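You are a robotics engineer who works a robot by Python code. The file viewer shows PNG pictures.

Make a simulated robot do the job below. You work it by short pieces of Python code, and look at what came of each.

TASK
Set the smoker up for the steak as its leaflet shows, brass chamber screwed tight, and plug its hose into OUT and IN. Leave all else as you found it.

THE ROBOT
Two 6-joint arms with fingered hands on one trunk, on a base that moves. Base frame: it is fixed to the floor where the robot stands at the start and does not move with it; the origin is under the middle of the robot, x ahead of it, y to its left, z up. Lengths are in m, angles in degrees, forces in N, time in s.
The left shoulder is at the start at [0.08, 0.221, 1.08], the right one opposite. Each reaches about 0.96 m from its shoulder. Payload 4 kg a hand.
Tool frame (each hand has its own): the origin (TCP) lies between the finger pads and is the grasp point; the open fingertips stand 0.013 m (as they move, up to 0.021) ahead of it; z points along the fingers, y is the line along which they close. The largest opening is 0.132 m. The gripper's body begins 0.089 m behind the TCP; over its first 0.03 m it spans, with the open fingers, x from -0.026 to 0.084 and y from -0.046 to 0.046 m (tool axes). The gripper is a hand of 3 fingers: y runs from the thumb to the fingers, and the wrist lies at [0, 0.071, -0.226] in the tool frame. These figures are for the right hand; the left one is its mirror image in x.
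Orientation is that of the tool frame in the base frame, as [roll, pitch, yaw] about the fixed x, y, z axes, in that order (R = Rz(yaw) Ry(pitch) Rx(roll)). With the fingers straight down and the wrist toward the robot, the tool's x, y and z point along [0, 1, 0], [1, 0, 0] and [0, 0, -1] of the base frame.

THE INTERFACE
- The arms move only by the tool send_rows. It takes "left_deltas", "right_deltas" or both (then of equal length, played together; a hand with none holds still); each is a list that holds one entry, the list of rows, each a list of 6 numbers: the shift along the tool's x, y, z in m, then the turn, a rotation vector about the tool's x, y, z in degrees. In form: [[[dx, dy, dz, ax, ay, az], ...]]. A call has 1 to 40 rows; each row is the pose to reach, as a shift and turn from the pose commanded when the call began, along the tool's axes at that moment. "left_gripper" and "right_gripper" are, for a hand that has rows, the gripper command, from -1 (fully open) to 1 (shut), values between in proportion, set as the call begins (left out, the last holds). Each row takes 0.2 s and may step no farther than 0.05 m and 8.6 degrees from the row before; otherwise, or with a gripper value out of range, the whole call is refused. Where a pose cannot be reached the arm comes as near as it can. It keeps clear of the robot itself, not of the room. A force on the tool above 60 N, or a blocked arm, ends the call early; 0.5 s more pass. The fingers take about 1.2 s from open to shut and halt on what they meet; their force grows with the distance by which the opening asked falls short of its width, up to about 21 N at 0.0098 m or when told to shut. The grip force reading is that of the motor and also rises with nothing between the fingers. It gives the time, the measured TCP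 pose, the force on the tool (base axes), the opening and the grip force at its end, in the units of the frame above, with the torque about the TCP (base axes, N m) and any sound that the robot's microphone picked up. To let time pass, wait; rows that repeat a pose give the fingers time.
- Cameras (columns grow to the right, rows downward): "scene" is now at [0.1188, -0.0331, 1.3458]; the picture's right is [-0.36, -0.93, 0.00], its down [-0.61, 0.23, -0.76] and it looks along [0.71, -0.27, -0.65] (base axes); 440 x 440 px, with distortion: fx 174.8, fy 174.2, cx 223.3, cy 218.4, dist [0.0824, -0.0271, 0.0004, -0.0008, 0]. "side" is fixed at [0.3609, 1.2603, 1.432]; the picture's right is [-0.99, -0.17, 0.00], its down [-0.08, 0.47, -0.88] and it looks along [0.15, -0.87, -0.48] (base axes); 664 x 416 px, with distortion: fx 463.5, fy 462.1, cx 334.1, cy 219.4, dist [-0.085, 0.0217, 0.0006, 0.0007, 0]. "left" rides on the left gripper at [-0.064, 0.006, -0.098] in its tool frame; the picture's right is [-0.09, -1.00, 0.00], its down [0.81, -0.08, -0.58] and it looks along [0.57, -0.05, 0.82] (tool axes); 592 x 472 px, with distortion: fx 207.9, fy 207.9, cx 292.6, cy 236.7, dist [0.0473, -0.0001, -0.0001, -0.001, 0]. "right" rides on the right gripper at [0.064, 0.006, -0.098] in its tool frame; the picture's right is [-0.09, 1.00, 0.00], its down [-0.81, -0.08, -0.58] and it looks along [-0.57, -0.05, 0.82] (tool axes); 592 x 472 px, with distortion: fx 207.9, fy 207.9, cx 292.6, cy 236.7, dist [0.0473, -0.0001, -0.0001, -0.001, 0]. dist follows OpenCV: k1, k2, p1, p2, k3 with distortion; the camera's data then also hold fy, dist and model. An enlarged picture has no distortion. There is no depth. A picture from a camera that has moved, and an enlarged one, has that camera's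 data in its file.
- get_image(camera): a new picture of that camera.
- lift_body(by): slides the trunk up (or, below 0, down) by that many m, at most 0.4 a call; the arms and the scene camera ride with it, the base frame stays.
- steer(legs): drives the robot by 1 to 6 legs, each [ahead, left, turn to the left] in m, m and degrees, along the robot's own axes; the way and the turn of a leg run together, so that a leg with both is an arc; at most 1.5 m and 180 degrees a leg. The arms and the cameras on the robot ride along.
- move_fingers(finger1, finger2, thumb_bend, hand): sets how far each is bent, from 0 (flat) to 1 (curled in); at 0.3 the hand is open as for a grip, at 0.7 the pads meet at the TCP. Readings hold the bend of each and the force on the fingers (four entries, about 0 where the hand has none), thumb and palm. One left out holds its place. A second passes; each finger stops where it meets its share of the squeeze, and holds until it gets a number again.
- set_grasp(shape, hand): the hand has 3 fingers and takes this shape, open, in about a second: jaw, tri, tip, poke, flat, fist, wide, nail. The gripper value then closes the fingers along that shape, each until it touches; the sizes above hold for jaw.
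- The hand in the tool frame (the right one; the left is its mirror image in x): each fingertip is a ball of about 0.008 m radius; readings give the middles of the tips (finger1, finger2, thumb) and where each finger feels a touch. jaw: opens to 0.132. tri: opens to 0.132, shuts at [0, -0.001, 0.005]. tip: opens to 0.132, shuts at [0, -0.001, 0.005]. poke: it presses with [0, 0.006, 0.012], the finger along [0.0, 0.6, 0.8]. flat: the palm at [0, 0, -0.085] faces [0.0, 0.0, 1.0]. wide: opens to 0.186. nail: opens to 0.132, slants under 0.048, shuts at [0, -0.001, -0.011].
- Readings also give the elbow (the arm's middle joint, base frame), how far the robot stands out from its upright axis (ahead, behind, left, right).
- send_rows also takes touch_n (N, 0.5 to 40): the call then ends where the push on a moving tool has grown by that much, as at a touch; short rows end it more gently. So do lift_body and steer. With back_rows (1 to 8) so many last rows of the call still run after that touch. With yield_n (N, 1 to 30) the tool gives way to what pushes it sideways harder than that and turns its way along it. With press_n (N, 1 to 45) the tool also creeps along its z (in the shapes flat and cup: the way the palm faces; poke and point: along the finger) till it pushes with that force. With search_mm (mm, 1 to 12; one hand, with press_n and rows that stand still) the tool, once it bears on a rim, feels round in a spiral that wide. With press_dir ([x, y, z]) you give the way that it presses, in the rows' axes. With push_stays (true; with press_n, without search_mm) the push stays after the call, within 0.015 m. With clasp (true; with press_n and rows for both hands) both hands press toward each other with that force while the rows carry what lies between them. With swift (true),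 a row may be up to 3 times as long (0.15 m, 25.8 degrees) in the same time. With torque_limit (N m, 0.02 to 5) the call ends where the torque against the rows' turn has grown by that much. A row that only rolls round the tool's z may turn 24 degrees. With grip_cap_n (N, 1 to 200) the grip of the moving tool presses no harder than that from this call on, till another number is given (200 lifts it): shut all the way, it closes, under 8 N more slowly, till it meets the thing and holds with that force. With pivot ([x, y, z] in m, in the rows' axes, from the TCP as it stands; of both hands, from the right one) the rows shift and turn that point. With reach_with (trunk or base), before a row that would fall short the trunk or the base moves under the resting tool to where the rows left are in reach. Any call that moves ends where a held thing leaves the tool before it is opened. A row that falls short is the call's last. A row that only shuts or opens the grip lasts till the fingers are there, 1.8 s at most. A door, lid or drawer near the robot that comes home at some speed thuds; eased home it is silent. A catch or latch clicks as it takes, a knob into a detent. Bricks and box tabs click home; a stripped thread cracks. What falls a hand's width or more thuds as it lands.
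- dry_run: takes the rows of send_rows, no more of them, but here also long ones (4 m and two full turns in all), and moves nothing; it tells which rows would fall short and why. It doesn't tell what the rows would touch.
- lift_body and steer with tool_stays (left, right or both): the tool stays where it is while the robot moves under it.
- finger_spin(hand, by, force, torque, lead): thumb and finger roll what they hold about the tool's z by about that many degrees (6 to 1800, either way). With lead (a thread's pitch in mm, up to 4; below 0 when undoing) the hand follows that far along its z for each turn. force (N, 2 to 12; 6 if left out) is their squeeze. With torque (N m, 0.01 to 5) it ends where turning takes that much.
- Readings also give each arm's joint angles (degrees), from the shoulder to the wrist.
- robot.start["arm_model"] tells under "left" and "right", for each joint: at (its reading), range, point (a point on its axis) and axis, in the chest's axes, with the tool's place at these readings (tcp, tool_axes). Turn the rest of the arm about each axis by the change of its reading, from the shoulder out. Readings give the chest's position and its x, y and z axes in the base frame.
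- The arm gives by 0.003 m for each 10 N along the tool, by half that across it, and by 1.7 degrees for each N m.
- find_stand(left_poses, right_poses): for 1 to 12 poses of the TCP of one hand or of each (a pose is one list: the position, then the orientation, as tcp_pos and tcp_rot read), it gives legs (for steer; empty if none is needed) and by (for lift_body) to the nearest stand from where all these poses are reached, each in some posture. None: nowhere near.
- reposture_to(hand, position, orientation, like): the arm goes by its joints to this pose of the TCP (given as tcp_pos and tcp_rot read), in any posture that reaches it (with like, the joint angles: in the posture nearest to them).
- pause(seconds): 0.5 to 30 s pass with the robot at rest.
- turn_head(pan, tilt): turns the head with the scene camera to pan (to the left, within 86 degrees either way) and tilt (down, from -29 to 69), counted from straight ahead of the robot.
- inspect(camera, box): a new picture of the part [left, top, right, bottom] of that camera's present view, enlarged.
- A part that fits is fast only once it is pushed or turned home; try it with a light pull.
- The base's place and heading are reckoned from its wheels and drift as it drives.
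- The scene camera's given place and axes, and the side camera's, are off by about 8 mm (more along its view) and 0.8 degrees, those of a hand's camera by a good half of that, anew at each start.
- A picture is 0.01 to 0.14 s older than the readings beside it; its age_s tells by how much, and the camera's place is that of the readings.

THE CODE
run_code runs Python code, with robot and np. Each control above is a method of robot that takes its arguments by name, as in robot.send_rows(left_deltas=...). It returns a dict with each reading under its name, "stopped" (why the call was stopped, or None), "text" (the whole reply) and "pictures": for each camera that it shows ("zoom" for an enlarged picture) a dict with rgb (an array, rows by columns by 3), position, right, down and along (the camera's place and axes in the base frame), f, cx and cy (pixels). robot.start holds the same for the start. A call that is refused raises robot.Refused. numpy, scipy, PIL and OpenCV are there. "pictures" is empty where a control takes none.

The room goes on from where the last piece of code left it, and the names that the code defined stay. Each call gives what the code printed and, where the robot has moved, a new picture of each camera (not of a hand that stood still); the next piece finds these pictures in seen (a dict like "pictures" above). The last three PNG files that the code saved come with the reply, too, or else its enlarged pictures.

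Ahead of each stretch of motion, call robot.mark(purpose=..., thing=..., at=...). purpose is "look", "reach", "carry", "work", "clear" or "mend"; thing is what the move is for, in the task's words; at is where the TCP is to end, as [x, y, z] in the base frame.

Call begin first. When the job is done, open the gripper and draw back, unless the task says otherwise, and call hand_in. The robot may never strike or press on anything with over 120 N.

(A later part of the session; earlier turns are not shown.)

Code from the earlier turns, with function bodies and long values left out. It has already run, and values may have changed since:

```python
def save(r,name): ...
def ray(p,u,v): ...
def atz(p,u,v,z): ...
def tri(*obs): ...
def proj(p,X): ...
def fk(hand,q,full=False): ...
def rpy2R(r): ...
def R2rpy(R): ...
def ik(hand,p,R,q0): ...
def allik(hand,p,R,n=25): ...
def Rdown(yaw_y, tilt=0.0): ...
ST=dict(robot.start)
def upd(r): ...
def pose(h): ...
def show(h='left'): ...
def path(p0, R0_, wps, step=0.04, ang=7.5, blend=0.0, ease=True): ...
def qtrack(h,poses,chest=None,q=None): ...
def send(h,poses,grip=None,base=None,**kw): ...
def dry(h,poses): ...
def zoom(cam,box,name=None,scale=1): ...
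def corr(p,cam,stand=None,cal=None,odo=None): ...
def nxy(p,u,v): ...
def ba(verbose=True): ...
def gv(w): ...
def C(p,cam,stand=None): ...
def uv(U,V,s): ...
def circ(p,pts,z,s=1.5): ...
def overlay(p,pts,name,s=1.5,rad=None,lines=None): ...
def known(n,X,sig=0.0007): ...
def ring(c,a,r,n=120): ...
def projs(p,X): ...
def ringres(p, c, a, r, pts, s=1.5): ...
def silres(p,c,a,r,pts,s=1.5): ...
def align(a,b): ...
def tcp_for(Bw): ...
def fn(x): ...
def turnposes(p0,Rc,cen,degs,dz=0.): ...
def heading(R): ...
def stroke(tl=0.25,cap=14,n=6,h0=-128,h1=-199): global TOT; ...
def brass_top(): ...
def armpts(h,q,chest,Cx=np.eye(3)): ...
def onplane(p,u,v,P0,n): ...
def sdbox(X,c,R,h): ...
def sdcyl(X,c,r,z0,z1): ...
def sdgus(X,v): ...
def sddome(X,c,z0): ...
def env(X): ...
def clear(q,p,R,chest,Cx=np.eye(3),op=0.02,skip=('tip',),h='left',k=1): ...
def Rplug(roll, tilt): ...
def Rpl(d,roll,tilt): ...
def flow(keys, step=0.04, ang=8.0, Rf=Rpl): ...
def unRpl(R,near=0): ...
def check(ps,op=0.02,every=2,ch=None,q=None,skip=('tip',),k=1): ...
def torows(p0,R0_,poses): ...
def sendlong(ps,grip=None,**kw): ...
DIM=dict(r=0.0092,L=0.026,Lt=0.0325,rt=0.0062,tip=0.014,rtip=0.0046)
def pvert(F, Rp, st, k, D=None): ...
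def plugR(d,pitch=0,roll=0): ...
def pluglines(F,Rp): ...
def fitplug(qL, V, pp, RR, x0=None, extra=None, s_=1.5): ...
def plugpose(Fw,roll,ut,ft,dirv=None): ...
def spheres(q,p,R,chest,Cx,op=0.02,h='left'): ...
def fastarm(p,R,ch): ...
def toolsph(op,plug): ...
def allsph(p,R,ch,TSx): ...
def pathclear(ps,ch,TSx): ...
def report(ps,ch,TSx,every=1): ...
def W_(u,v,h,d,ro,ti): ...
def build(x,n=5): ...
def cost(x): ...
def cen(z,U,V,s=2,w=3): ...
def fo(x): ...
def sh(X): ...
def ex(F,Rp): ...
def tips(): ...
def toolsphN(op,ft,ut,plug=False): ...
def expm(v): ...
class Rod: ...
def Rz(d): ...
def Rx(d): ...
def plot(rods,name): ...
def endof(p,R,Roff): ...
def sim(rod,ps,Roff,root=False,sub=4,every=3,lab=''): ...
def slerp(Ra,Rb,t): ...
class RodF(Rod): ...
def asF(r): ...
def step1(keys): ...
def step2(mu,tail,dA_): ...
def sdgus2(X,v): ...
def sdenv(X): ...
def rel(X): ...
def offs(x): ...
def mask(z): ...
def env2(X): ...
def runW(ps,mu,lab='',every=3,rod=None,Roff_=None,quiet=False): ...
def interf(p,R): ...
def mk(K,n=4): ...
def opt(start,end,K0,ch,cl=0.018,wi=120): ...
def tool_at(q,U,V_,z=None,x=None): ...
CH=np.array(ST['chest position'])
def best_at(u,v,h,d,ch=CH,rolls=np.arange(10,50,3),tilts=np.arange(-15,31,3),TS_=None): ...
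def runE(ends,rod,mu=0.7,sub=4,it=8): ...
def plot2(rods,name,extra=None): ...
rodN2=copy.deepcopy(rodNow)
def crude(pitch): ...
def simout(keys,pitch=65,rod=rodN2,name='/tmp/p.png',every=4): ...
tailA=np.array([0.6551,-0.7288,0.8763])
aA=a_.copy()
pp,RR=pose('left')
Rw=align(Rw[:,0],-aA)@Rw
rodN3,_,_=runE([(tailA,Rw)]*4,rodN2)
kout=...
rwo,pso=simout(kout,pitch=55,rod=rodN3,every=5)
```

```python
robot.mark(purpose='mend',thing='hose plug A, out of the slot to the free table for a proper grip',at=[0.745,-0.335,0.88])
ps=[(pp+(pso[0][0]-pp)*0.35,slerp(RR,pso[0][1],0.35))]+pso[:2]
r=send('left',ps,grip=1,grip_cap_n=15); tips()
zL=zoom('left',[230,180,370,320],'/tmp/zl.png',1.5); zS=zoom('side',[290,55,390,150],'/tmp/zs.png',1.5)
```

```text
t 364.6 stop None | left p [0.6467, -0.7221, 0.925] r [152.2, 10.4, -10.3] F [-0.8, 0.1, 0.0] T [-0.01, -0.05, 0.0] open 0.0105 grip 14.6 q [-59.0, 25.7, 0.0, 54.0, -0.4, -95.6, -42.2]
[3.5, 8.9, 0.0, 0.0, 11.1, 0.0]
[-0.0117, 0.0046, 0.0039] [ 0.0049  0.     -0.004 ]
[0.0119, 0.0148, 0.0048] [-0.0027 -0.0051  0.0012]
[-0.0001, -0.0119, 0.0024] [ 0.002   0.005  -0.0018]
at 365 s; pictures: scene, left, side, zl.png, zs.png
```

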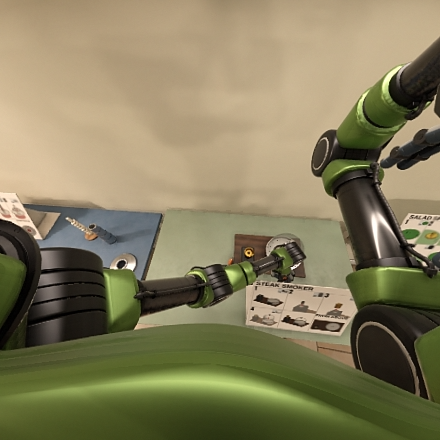

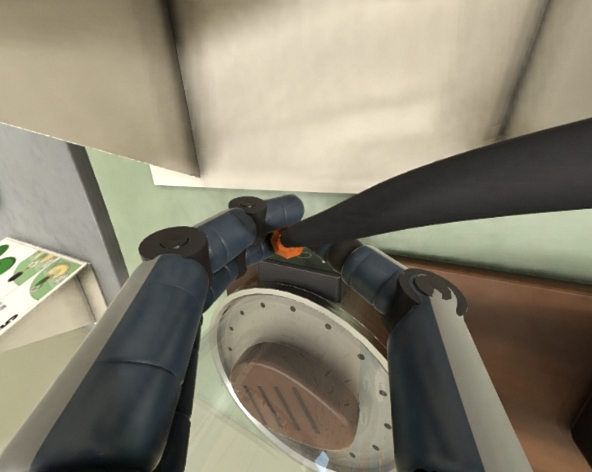

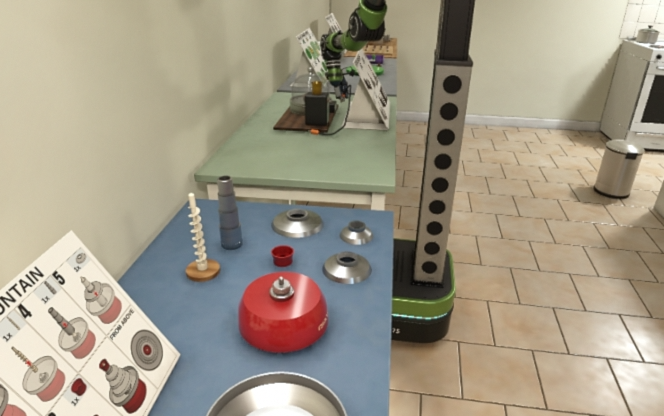

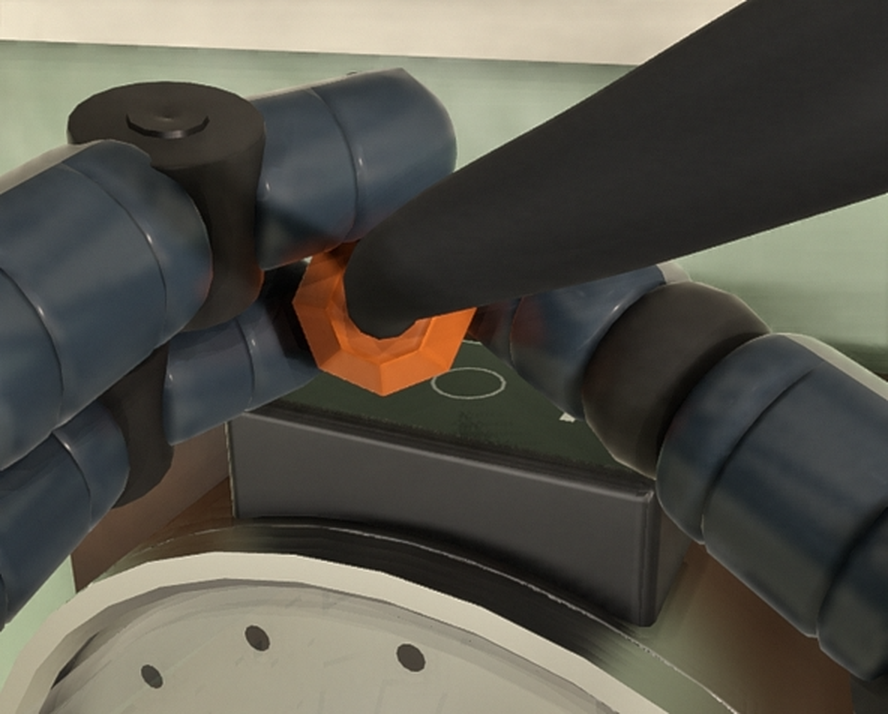

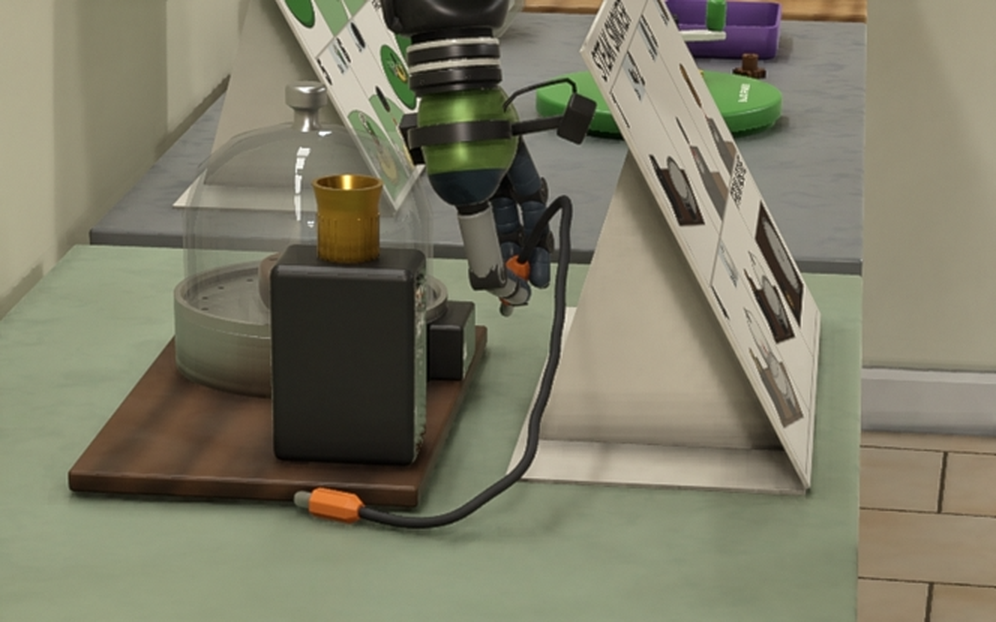

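```python
pp,RR=pose('left')
kout=[[*pp,*unRpl(RR,0)],W_(-0.022,0.05,0.105,-7,33,15),W_(-0.012,0.10,0.165,-10,39,9),[0.665,-0.52,1.08,-19,39,-1],[0.685,-0.38,1.12,-30,31,-11],[0.69,-0.20,1.125,-30,20,-10],[0.685,-0.135,1.085,-22,15,-3],[0.695,-0.215,0.99,-8,10,-4],[0.725,-0.295,0.925,0,7,-11],[0.745,-0.345,0.882,5,5,-17]]
pso=flow(kout); dry('left',pso); fin_=[]; mids=[]
rodN4,_,_=runE([(tailA,Rw)]+[(p+R@crude(57)[0],R@crude(57)[1]) for p,R in ps],rodN3)
for mu,pit in ((0.4,57),(1.0,57),(0.7,45),(0.7,70)):
    t_,R_=crude(pit); rw,outs,Ms=runE([(pp+RR@crude(57)[0],RR@crude(57)[1])]+[(p+R@t_,R@R_) for p,R in pso],rodN4,mu=mu); fin_.append(outs[-1]); mids.append(outs[-7])
plot2(fin_+mids,'/tmp/p.png')
Dm,j6,D,en,sn=pathclear(pso,CH,toolsph(0.012,False)+[('plug',np.array([0.02,0,0.028]),0.005)]); print(Dm.min(2).min(0).round(3),j6.round())
```

```text
every row is in reach
left fingertips at the last pose, as now bent (base frame): [[0.736, -0.35, 0.874], [0.76, -0.357, 0.88], [0.746, -0.331, 0.877]]
[0.021 0.019 0.018 0.027 0.028 0.034 0.036 0.042 0.062 0.09  0.122 0.157 0.193 0.23  0.253 0.251 0.233 0.201 0.168 0.141 0.114 0.09  0.068 0.046 0.023 0.011] [ 99. 104. 108. 110. 113. 113. 113. 113. 113. 112. 111. 110. 108. 107. 105. 102. 100.  95.  92.  91.  91.  92.  92.  92.  93.  93.]
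at 368 s; pictures: scene, side, p.png
```

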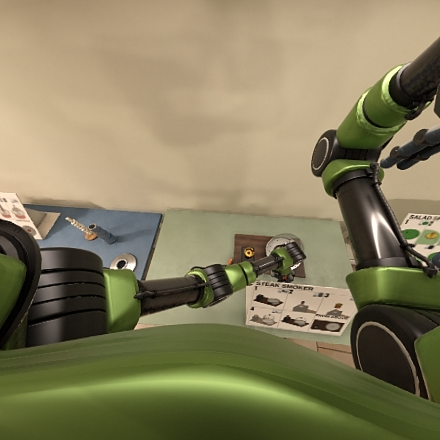

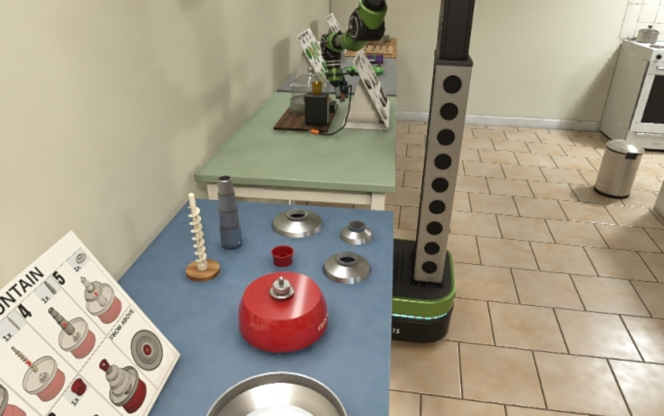

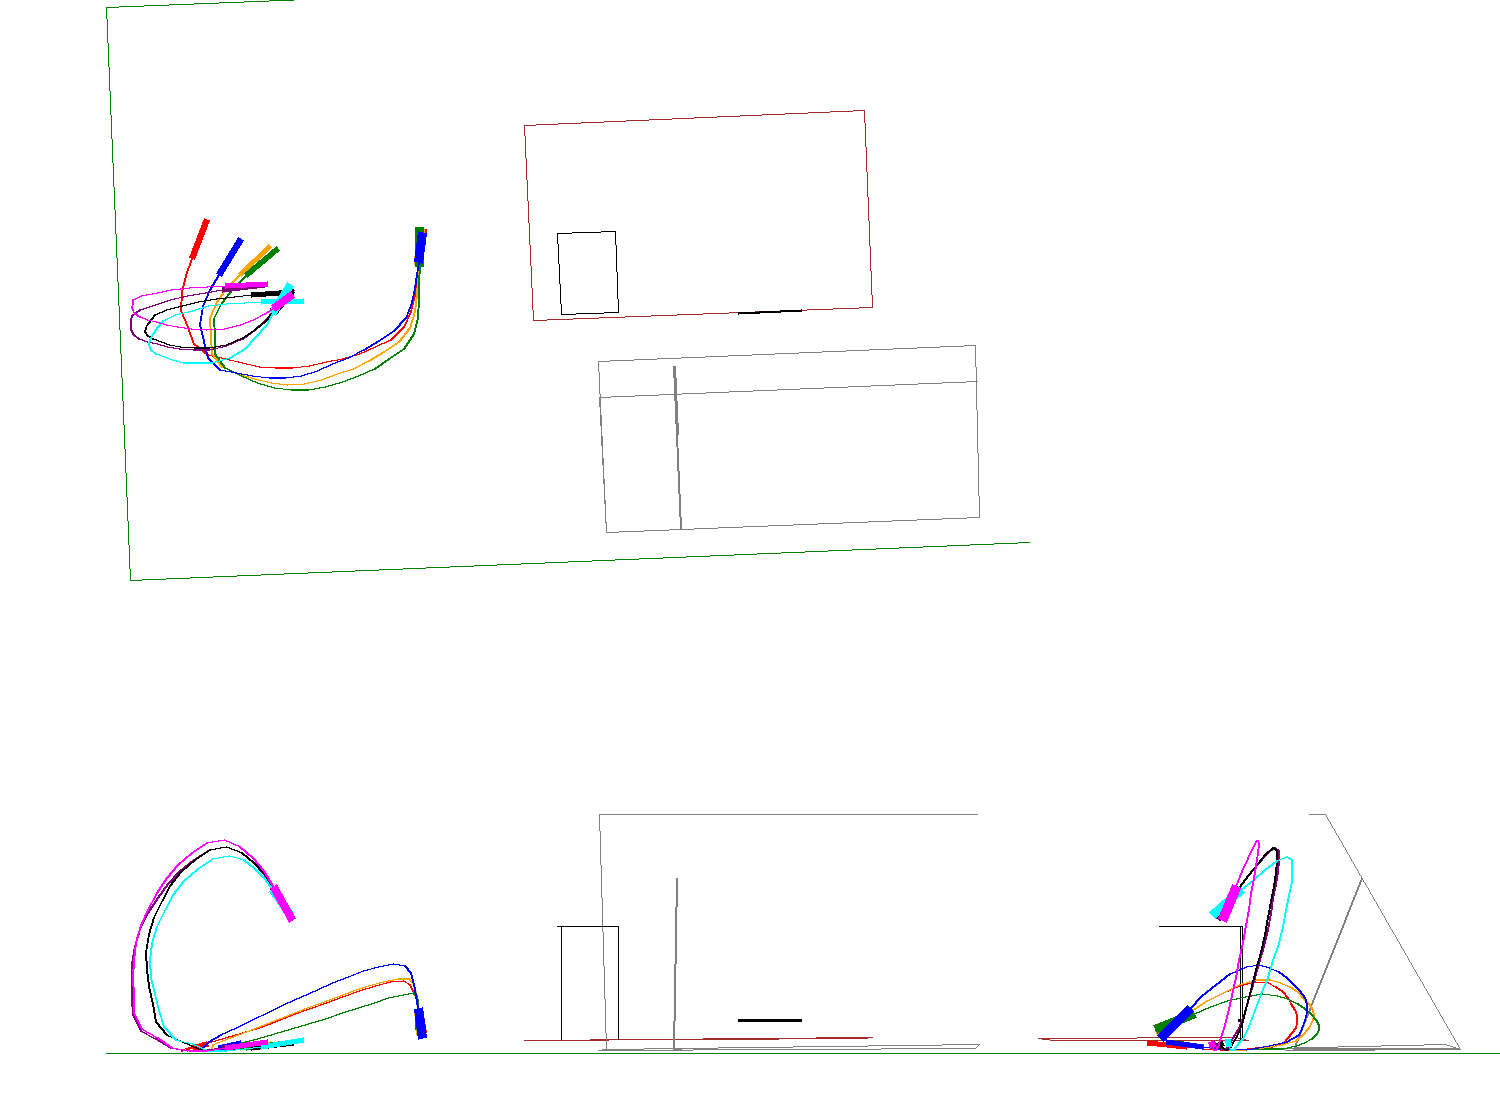

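```python
r=send('left',pso[:3]); tips()
if not r['stopped'] and ST['left_finger forces'][4]>6 and ST['left_opening']>0.008:
    r=send('left',pso[3:],base=pso[2]); tips()
print(r['text'][-400:])
zL=zoom('left',[230,180,370,320],'/tmp/zl.png',1.5); zS=zoom('side',[240,80,400,190],'/tmp/zs.png',1.5)
```

```text
t 372.4 stop None | left p [0.6621, -0.6685, 1.0063] r [143.4, 11.2, -16.2] F [1.0, 0.0, -0.9] T [-0.02, 0.0, 0.02] open 0.0095 grip 10.6 q [-50.9, 14.7, 0.0, 82.6, 3.7, -108.4, -54.6]
[0.9, 10.4, 0.0, 0.0, 11.1, 0.0]
[-0.012, 0.0021, 0.0032] [ 0.0065 -0.0009 -0.0061]
[0.0125, 0.0135, 0.0034] [-0.0023 -0.0049  0.0016]
[0.0001, -0.0115, 0.0033] [ 0.002   0.0053 -0.0017]
t 377.7 stop None | left p [0.7443, -0.3425, 0.883] r [175.0, -16.8, 6.2] F [0.8, -0.7, -0.7] T [-0.02, -0.05, 0.01] open 0.0082 grip 10.9 q [-32.6, -9.5, 0.0, 90.0, -36.5, -92.6, -43.2]
[0.1, 9.1, 0.1, 0.1, 9.1, 0.0]
[-0.0123, -0.0021, 0.0009] None
[0.0126, 0.014, 0.0048] [-0.0036 -0.0054  0.0004]
[0.0001, -0.0115, 0.0033] [0.0021 0.0061 0.    ]
5, 112.2, 0.4]
right_elbow: [0.7961, -0.6709, 1.5365]
left joints allow a turn about the tool's z of: [100.0, -230.0]
trunk travel left (down, up): [-0.827, 0.013]
robot x, y, heading: [0.3413, -0.4542, -0.2]
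stands out: [0.527, 0.29, 0.32, 0.294]
chest position: [0.3462, -0.4543, 1.5746]
chest axes: [[1.0, -0.005, -0.0021], [0.005, 1.0, 0.0002], [0.0021, -0.0002, 1.0]]
head pan, tilt: [8.0, 60.0]
at 378 s; pictures: scene, left, side, zl.png, zs.png
```

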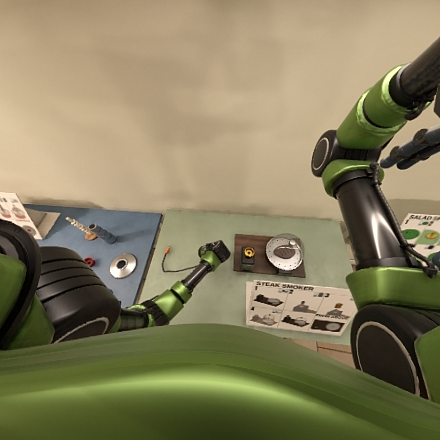

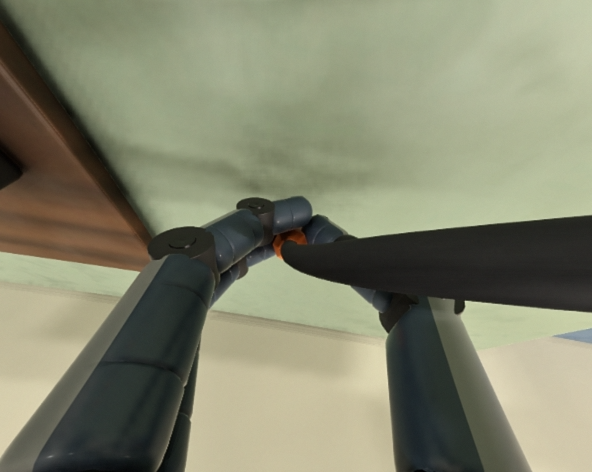

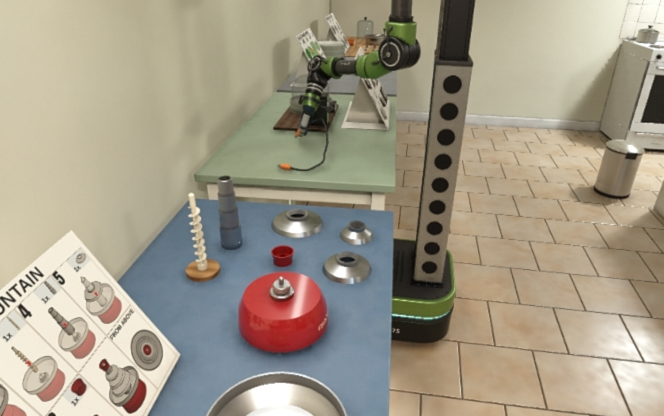

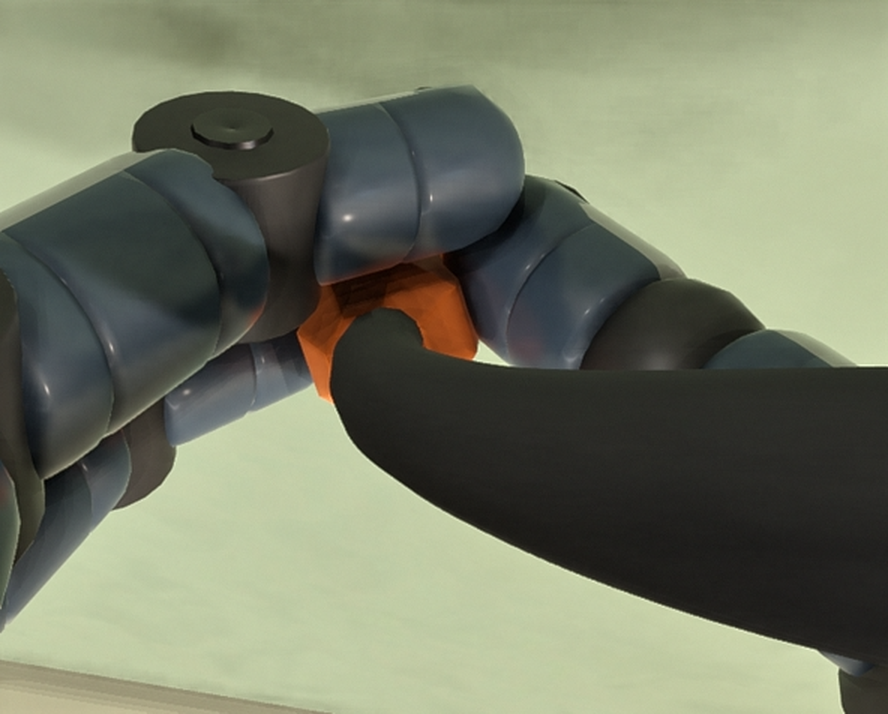

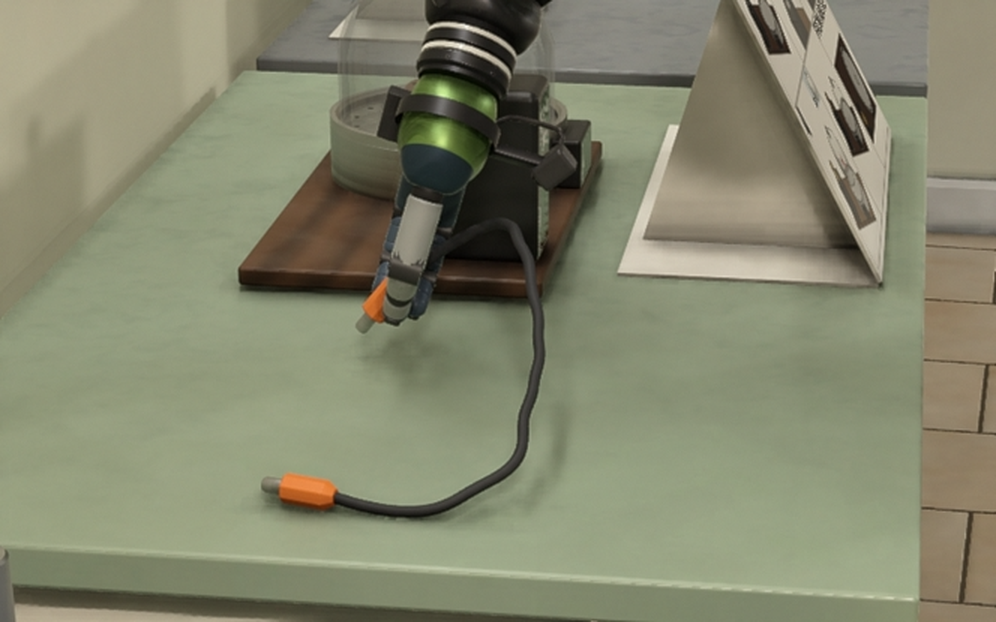

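```python
pp,RR=pose('left')
p1=pp+np.array([-0.002,0.002,-0.012])
r=send('left',[(pp+(p1-pp)*0.55,RR),(p1,RR)],touch_n=2.5)
pp,RR=pose('left')
robot.mark(purpose='mend',thing='hose plug A, let go for a proper grip',at=[0.74,-0.335,0.905])
ps=[(pp,RR)]*2+flow([[*pp,*unRpl(RR,0)],[0.738,-0.338,0.888,5,4,-11],[0.738,-0.335,0.905,4,2,-3]],step=0.015,ang=5)
r=send('left',ps,grip=gv(0.046)); tips(); print([l for l in r['text'].split('\n') if 'sound' in l.lower()])
zL=zoom('left',[230,160,370,300],'/tmp/zl.png',1.5); zS=zoom('side',[240,80,400,190],'/tmp/zs.png',1.5)
```

```text
t 382.2 stop None | left p [0.7441, -0.3419, 0.8704] r [174.9, -16.7, 6.3] F [-0.4, 0.7, 0.1] T [-0.02, -0.04, 0.02] open 0.0062 grip 10.2 q [-32.6, -9.3, 0.0, 87.8, -36.4, -90.9, -42.0]
t 385.8 stop None | left p [0.7363, -0.3347, 0.9031] r [178.0, -3.1, 4.1] F [0.5, -0.3, 0.7] T [0.01, -0.01, 0.01] open 0.0462 grip 0.1 q [-28.3, -4.8, 0.0, 90.3, -33.8, -103.3, -59.0]
[0.1, 0.0, 0.1, 0.1, 0.0, 0.0]
[-0.0119, 0.0314, 0.0051] [ 0.0075 -0.0296 -0.0069]
[0.0117, 0.0304, 0.0054] [-0.0026 -0.0218  0.0001]
[0.0001, -0.0325, 0.0037] [ 0.0023  0.0265 -0.0014]
[]
at 386 s; pictures: scene, left, side, zl.png, zs.png
```

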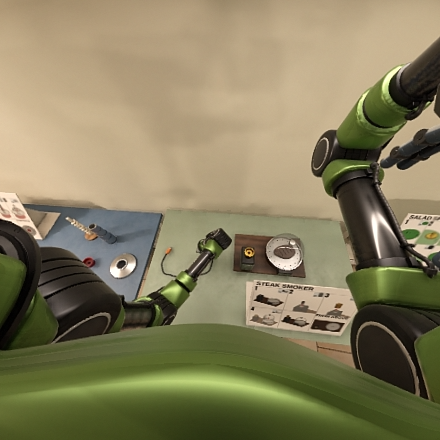

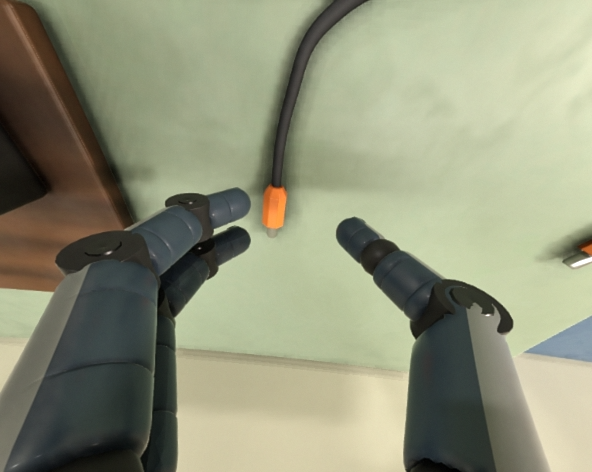

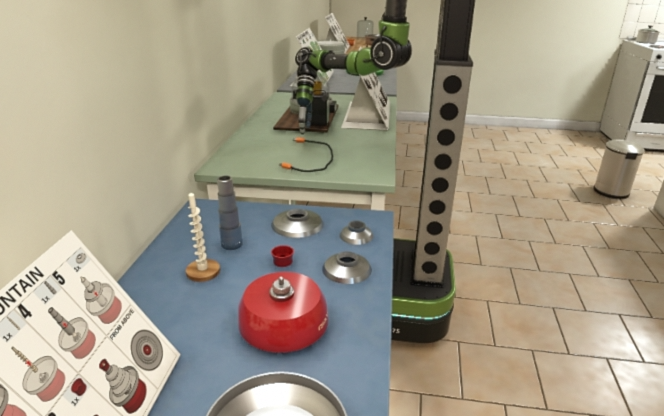

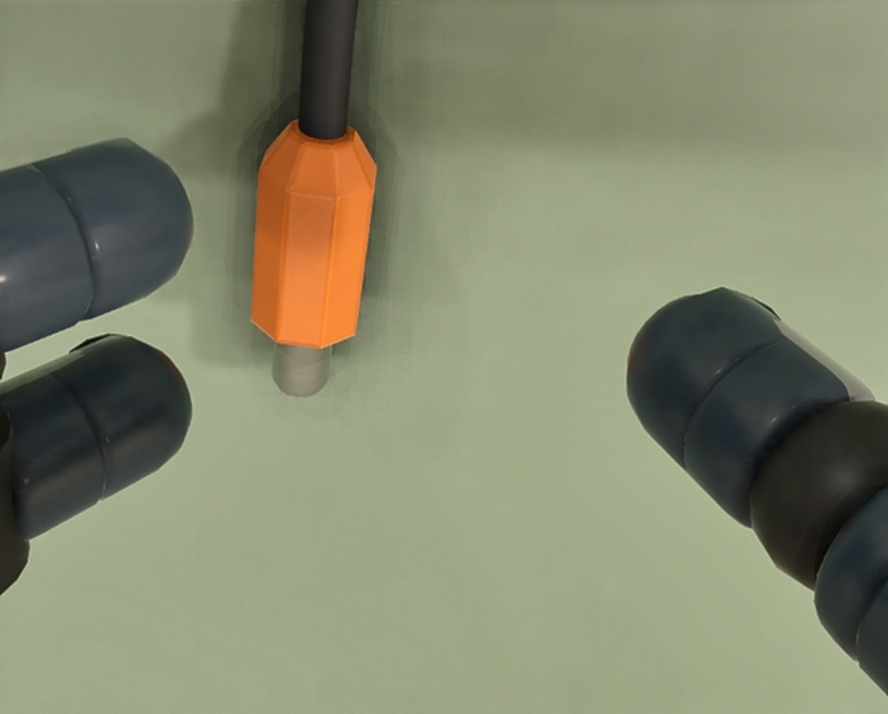

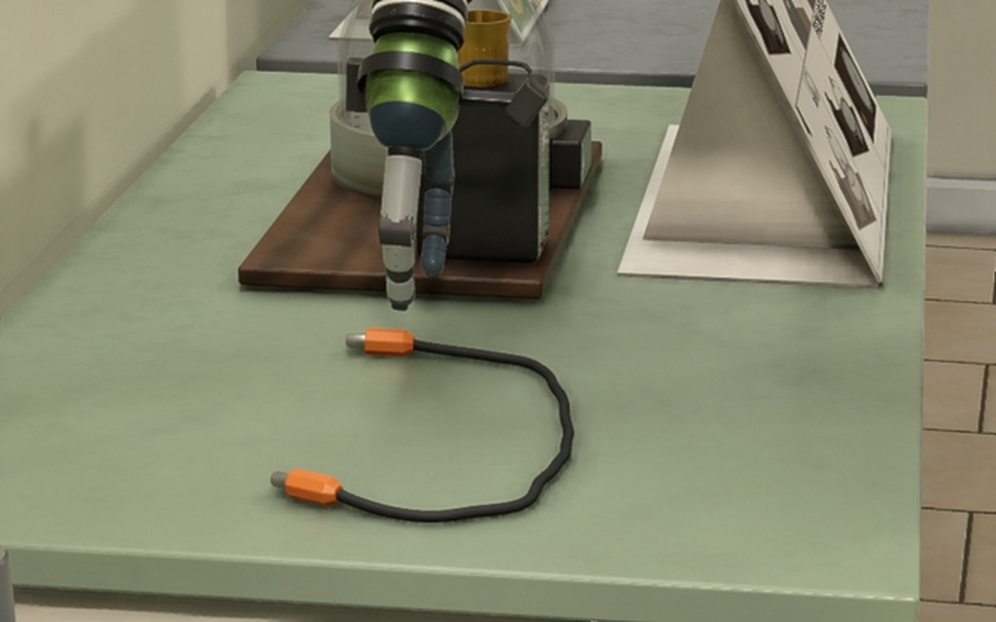

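```python
zL=zoom('left',[240,178,310,244],'/tmp/zl.png',1.5); zS=zoom('side',[285,125,325,155],'/tmp/zs.png',2)
pp,RR=pose('left')
for ro in (10,13,16,19,22):
    for ti in (2,4):
        print(ro,ti,end=' '); report([(np.array([0.815,-0.4626,0.8725]),Rpl(1,ro,ti))],CH,toolsph(0.017,False))
```

```text
10 2 0 [ 0.143  0.268 -0.004] [ 1. 10.  2.] j6 95 D 0.664 [('table', 'finger', 0.011), ('smoker', 'finger', 0.022), ('brass', 'cam', 0.045)]
10 4 0 [ 0.143  0.268 -0.004] [ 1. 10.  4.] j6 95 D 0.669 [('table', 'finger', 0.011), ('smoker', 'finger', 0.023), ('brass', 'cam', 0.047)]
13 2 0 [ 0.143  0.268 -0.004] [ 1. 13.  2.] j6 93 D 0.658 [('table', 'finger', 0.01), ('smoker', 'finger', 0.022), ('brass', 'cam', 0.051)]
13 4 0 [ 0.143  0.268 -0.004] [ 1. 13.  4.] j6 94 D 0.663 [('table', 'finger', 0.01), ('smoker', 'finger', 0.023), ('brass', 'cam', 0.052)]
16 2 0 [ 0.143  0.268 -0.004] [ 1. 16.  2.] j6 92 D 0.653 [('table', 'finger', 0.009), ('smoker', 'finger', 0.022), ('brass', 'cam', 0.056)]
16 4 0 [ 0.143  0.268 -0.004] [ 1. 16.  4.] j6 92 D 0.658 [('table', 'finger', 0.009), ('smoker', 'finger', 0.023), ('brass', 'cam', 0.058)]
19 2 0 [ 0.143  0.268 -0.004] [ 1. 19.  2.] j6 90 D 0.649 [('table', 'finger', 0.008), ('smoker', 'finger', 0.023), ('brass', 'cam', 0.062)]
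19 4 0 [ 0.143  0.268 -0.004] [ 1. 19.  4.] j6 91 D 0.654 [('table', 'finger', 0.008), ('smoker', 'finger', 0.024), ('brass', 'cam', 0.064)]
22 2 0 [ 0.143  0.268 -0.004] [ 1. 22.  2.] j6 88 D 0.645 [('table', 'finger', 0.008), ('smoker', 'finger', 0.023), ('brass', 'cam', 0.067)]
22 4 0 [ 0.143  0.268 -0.004] [ 1. 22.  4.] j6 89 D 0.65 [('table', 'finger', 0.008), ('smoker', 'finger', 0.024), ('brass', 'cam', 0.069)]
at 386 s; pictures: zl.png, zs.png
```

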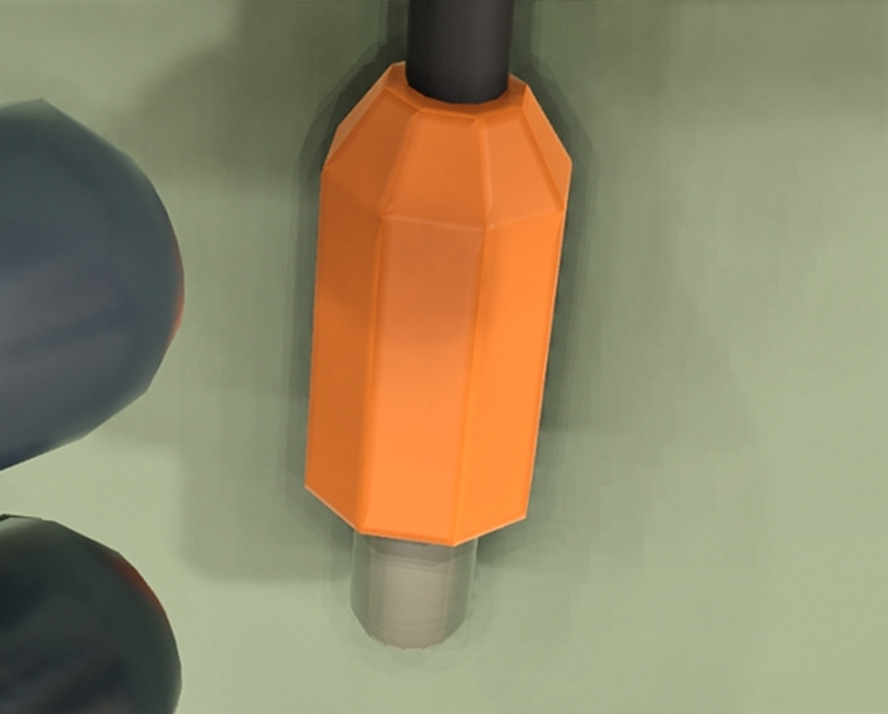

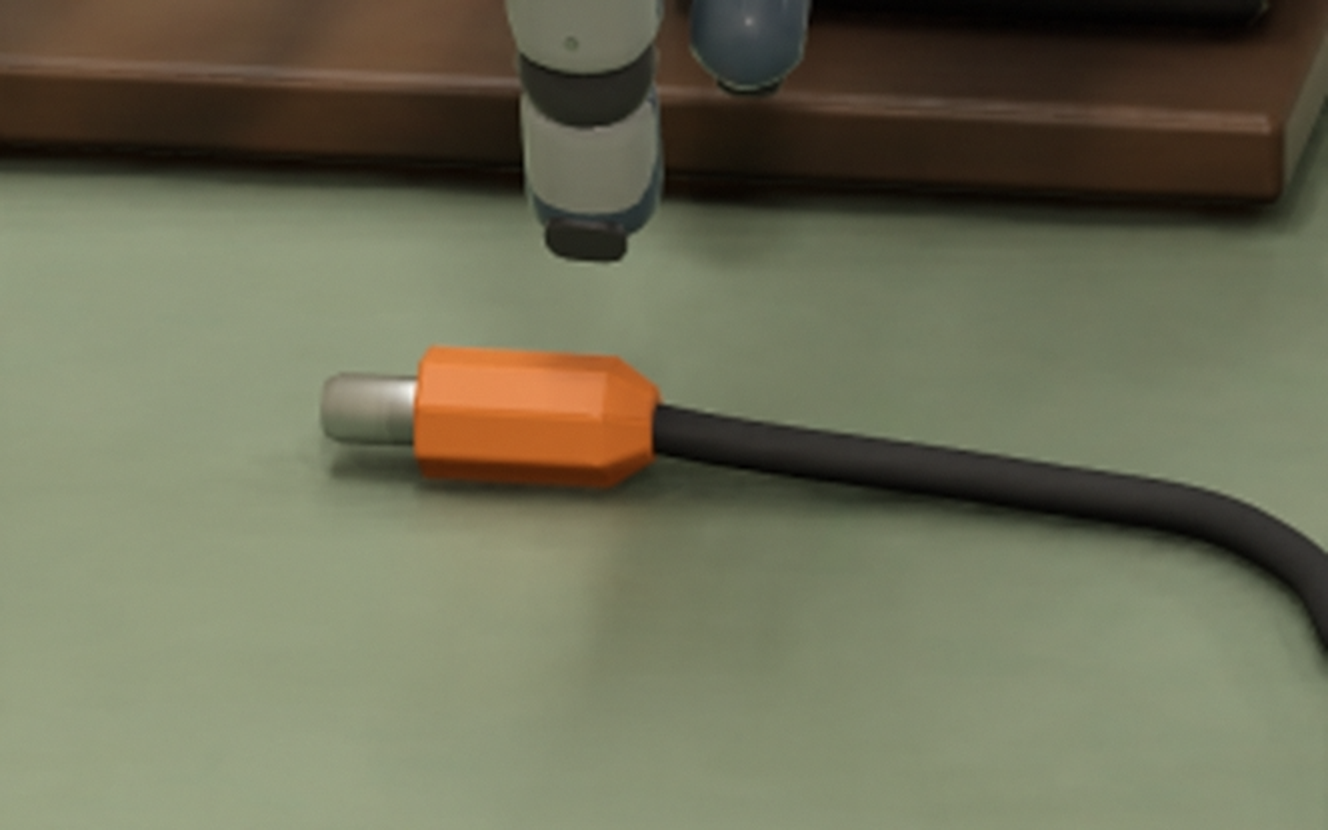

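```python
qL=C(zL,'left'); qS_=C(zS,'side',0)
V={('f',-2):(305,488),('f',-1):(362,534),('f',1):(453,546),('f',2):(526,518),('r',-2):(322,172),('r',-1):(385,216),('r',1):(485,229),('r',2):(564,207),('r',3):(571,160),('t',-2):(386,84),('t',-1):(418,109),('t',1):(478,117),('t',2):(521,107),('t',3):(526,83)}
x,F,Rp=fitplug(qL,V,pp,RR,x0=[0.02,0.01,0.055,0,0,0]); print(F.round(4),Rp[:,0].round(3))
x,F,Rp=fitplug(qL,V,pp,RR,x0=x,extra=lambda F,Rp:np.array([(F[2]-0.8485)*20000,Rp[2,0]*200])); print(F.round(4),Rp.round(3))
print('side px face',((projs(qS_,[F,F-Rp[:,0]*DIM['Lt'],F+Rp[:,0]*0.014])+.5)*2-.5).round(),'thumb',((projs(qS_,[pp+RR@np.array(ST['left_fingertips'][2])])+.5)*2-.5).round())
print('from side',atz(qS_,*uv(417,412,2),0.8485).round(4),atz(qS_,*uv(657,422,2),0.8485).round(4))
```

```text
plug in tool [0.0316 0.0144 0.0581] [ 1.7  3.4 -2.4] res 3.0
[ 0.7721 -0.3486  0.8473] [ 1.     0.028 -0.004]
plug in tool [0.0311 0.0143 0.0569] [ 1.6  3.6 -2.4] res 3.6
[ 0.7714 -0.3485  0.8485] [[ 1.    -0.027  0.007]
 [ 0.027  1.     0.005]
 [-0.008 -0.005  1.   ]]
side px face [[412. 417.]
 [649. 429.]
 [312. 413.]] thumb [[593. 187.]]
from side [ 0.7713 -0.3508  0.8485] [ 0.7381 -0.353   0.8485]
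at 386 s; pictures: none, as the robot has not moved
```

```python
FA=F.copy(); dA=1.6; uA=np.array([np.cos(np.radians(dA)),np.sin(np.radians(dA)),0]); GA=FA-uA*0.0148; GA[2]=0.8585
ps=flow([[*pp,*unRpl(RR,0)],[GA[0]-0.003,GA[1]+0.001,0.882,dA,0.3,-0.5],[*GA,dA,0,0]],step=0.016,ang=5); dry('left',ps)
robot.mark(purpose='reach',thing='hose plug for IN',at=GA.round(4).tolist())
r=send('left',ps,grip=gv(0.029)); tips()
zL=zoom('left',[250,190,340,290],'/tmp/zl.png',1.5); zS=zoom('side',[285,125,325,155],'/tmp/zs.png',2)
```

```text
every row is in reach
left fingertips at the last pose, as now bent (base frame): [[0.747, -0.38, 0.854], [0.771, -0.38, 0.853], [0.757, -0.317, 0.855]]
t 387.3 stop None | left p [0.7582, -0.3484, 0.8571] r [-179.9, -0.1, 1.6] F [-0.4, 0.6, 0.3] T [-0.04, -0.01, 0.0] open 0.0278 grip 0.1 q [-28.9, 3.0, 0.0, 73.3, -34.0, -97.7, -57.3]
[0.1, 0.1, 0.0, 0.0, 0.0, 0.0]
[-0.0129, 0.0231, 0.0056] [ 0.0085 -0.0213 -0.0074]
[0.0118, 0.0221, 0.0056] [-0.0027 -0.0135 -0.0001]
[-0.0002, -0.0242, 0.0038] [ 0.0026  0.0182 -0.0015]
at 387 s; pictures: scene, left, side, zl.png, zs.png
```

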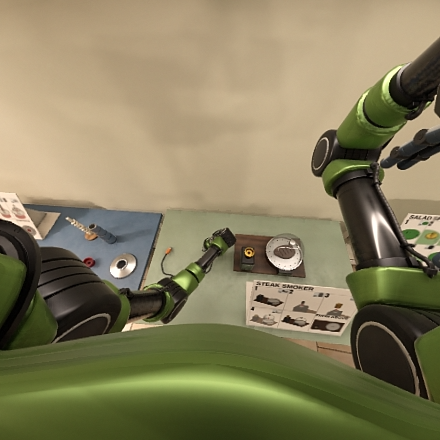

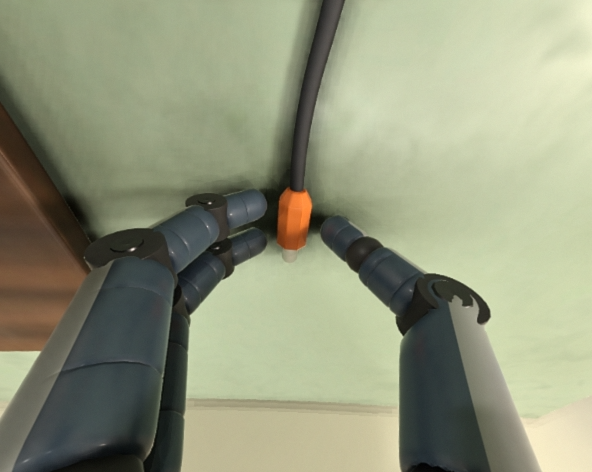

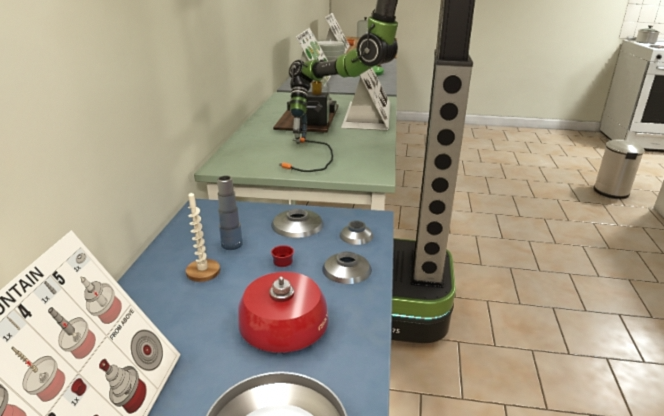

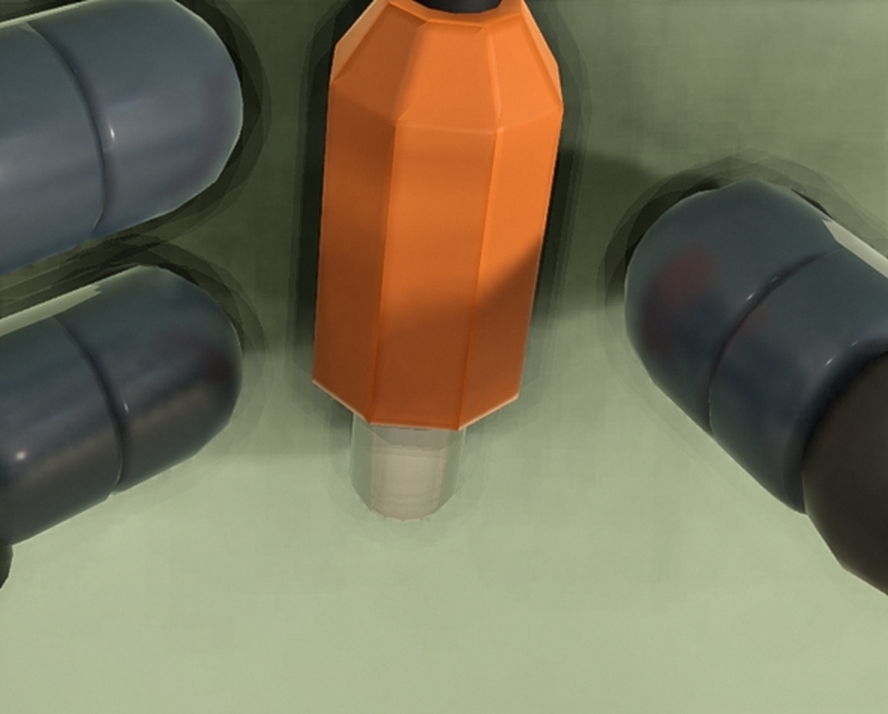

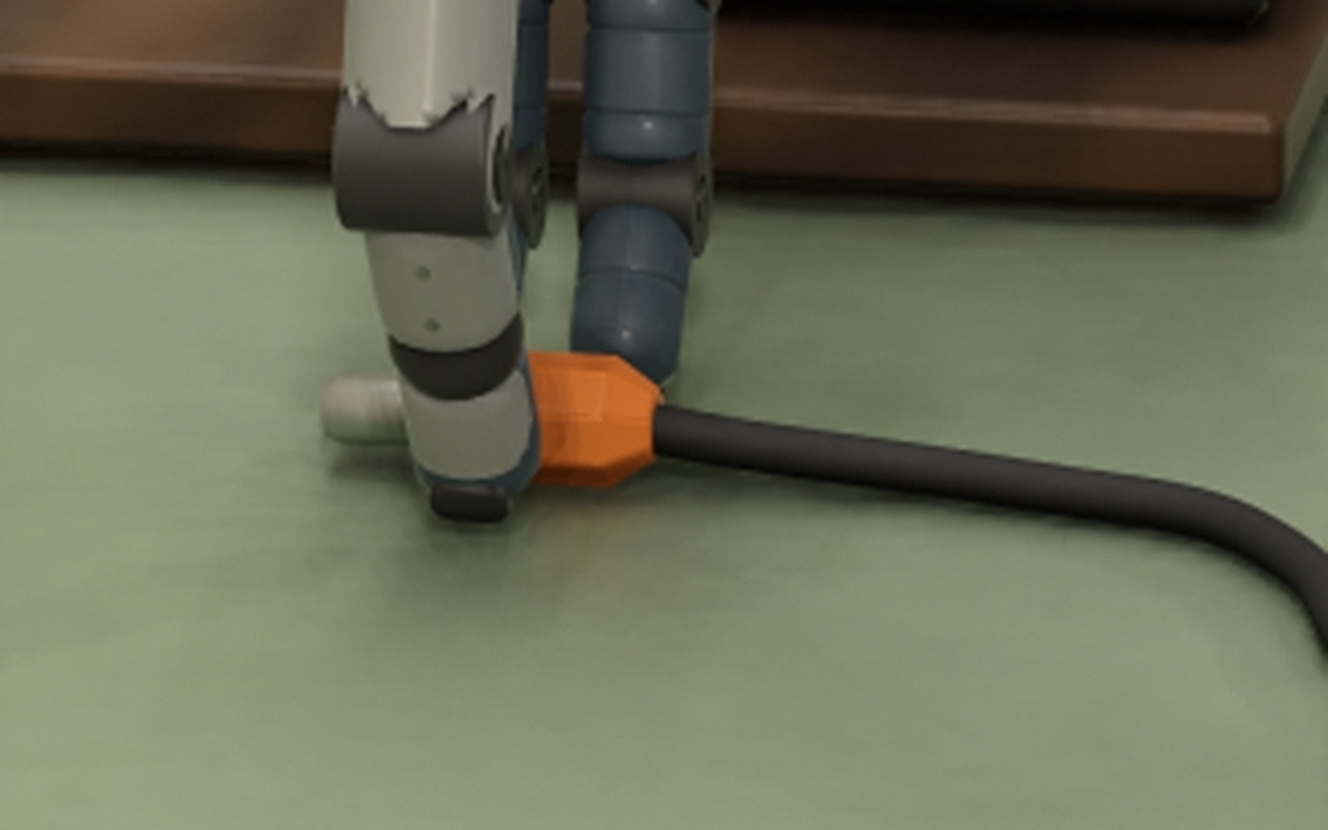

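```python
pp,RR=pose('left'); qL=C(zL,'left'); qS_=C(zS,'side',0)
V={('f',-2):(313,381),('f',-1):(370,423),('f',1):(459,430),('f',2):(519,396),('r',-2):(329,92),('r',-1):(398,122),('r',1):(498,129),('r',2):(563,110),('t',-1):(420,21),('t',1):(485,26),('t',2):(520,12),('t',-2):(388,2)}
x,F,Rp=fitplug(qL,V,pp,RR,x0=[0.014,0,0.008,0,0,0]); print(F.round(4),offs(x))
x,F,Rp=fitplug(qL,V,pp,RR,x0=x,extra=lambda F,Rp:np.array([(F[2]-0.8485)*20000,Rp[2,0]*200])); print(F.round(4),offs(x))
tb=[pp+RR@np.array(t_) for t_ in ST['left_fingertips']]
print('hand px balls',((projs(qL,tb)+.5)*1.5-.5).round(), 'inner pts',((projs(qL,[tb[0]-RR[:,1]*0.008,tb[1]-RR[:,1]*0.008,tb[2]+RR[:,1]*0.008])+.5)*1.5-.5).round())
print('side px balls',((projs(qS_,tb)+.5)*2-.5).round(),'face',((projs(qS_,[F,F-Rp[:,0]*DIM['Lt']])+.5)*2-.5).round())
```

```text
plug in tool [ 0.013  -0.0005  0.0086] [-0.4 -0.2  0.3] res 3.7
[ 0.7712 -0.3476  0.8486] [array([-26. , -23.4,   2.9]), array([ -1.3, -22.6,   2.8]), array([-13. ,  23.8,   5. ])]
plug in tool [ 0.013  -0.0005  0.0086] [-0.4 -0.   0.3] res 3.6
[ 0.7712 -0.3476  0.8485] [array([-26. , -23.4,   2.9]), array([ -1.3, -22.6,   2.9]), array([-13. ,  23.8,   5. ])]
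hand px balls [[122.  76.]
 [142. 353.]
 [736. 289.]] inner pts [[233.  85.]
 [240. 361.]
 [633. 281.]]
side px balls [[630. 353.]
 [454. 346.]
 [471. 448.]] face [[412. 420.]
 [650. 433.]]
at 387 s; pictures: none, as the robot has not moved
```

```python
print('cmd',GA,'is',pp)
FA=F.copy(); tgt=FA-uA*0.0155; dl=(tgt-pp); dl[2]=0; print(dl.round(4))
Rg=Rpl(dA,0,0); G2=GA+np.array([dl[0],0.0004,-0.0005])
r=send('left',[(G2,Rg)]*2,base=(GA,Rg)); pp,RR=pose('left'); print('f',(FA-pp)@uA)
if abs((FA-pp)@uA-0.0155)<0.0009:
    r=send('left',[(G2,Rg)]*3,base=(G2,Rg),press_n=3); tips()
    r=send('left',[(G2,Rg)]*5,base=(G2,Rg),grip=1,grip_cap_n=6,press_n=3); tips()
zL=zoom('left',[250,180,340,280],'/tmp/zl.png',1.5); zS=zoom('side',[285,125,325,155],'/tmp/zs.png',2)
```

```text
cmd [ 0.75665228 -0.34893882  0.8585    ] is [ 0.7582 -0.3484  0.8571]
[-0.0025  0.0004  0.    ]
t 388.1 stop None | left p [0.756, -0.3478, 0.857] r [-179.9, -0.1, 1.6] F [0.1, -0.4, -0.5] T [0.0, -0.01, 0.0] open 0.0278 grip 0.0 q [-29.0, 2.5, 0.0, 73.9, -34.0, -97.8, -57.2]
f 0.015158190062529957
t 389.1 stop None | left p [0.7558, -0.3486, 0.8546] r [-179.9, -0.1, 1.6] F [0.2, -0.2, -0.2] T [-0.01, 0.02, 0.03] open 0.0278 grip 0.1 q [-29.1, 2.7, 0.0, 73.3, -33.9, -97.5, -56.9]
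[0.0, 0.0, 0.0, 0.1, 0.0, 0.1]
[-0.0129, 0.0231, 0.0056] [ 0.0085 -0.0213 -0.0074]
[0.0118, 0.0221, 0.0056] [-0.0027 -0.0135 -0.0001]
[-0.0002, -0.0242, 0.0038] [ 0.0026  0.0182 -0.0015]
t 391.4 stop None | left p [0.7569, -0.3495, 0.8535] r [180.0, -0.1, 1.6] F [0.0, -0.7, 2.5] T [-0.01, -0.01, -0.03] open 0.0139 grip 6.1 q [-29.0, 2.8, 0.0, 73.0, -33.9, -97.3, -57.0]
[4.8, 2.9, 0.0, 0.1, 6.6, 0.0]
[-0.0121, 0.0141, 0.0051] [ 0.0009 -0.0053  0.0032]
[0.0116, 0.0137, 0.005] [ 0.     -0.006   0.0005]
[-0.0001, -0.0158, 0.0041] [0.0004 0.0053 0.001 ]
at 391 s; pictures: scene, left, side, zl.png, zs.png
```

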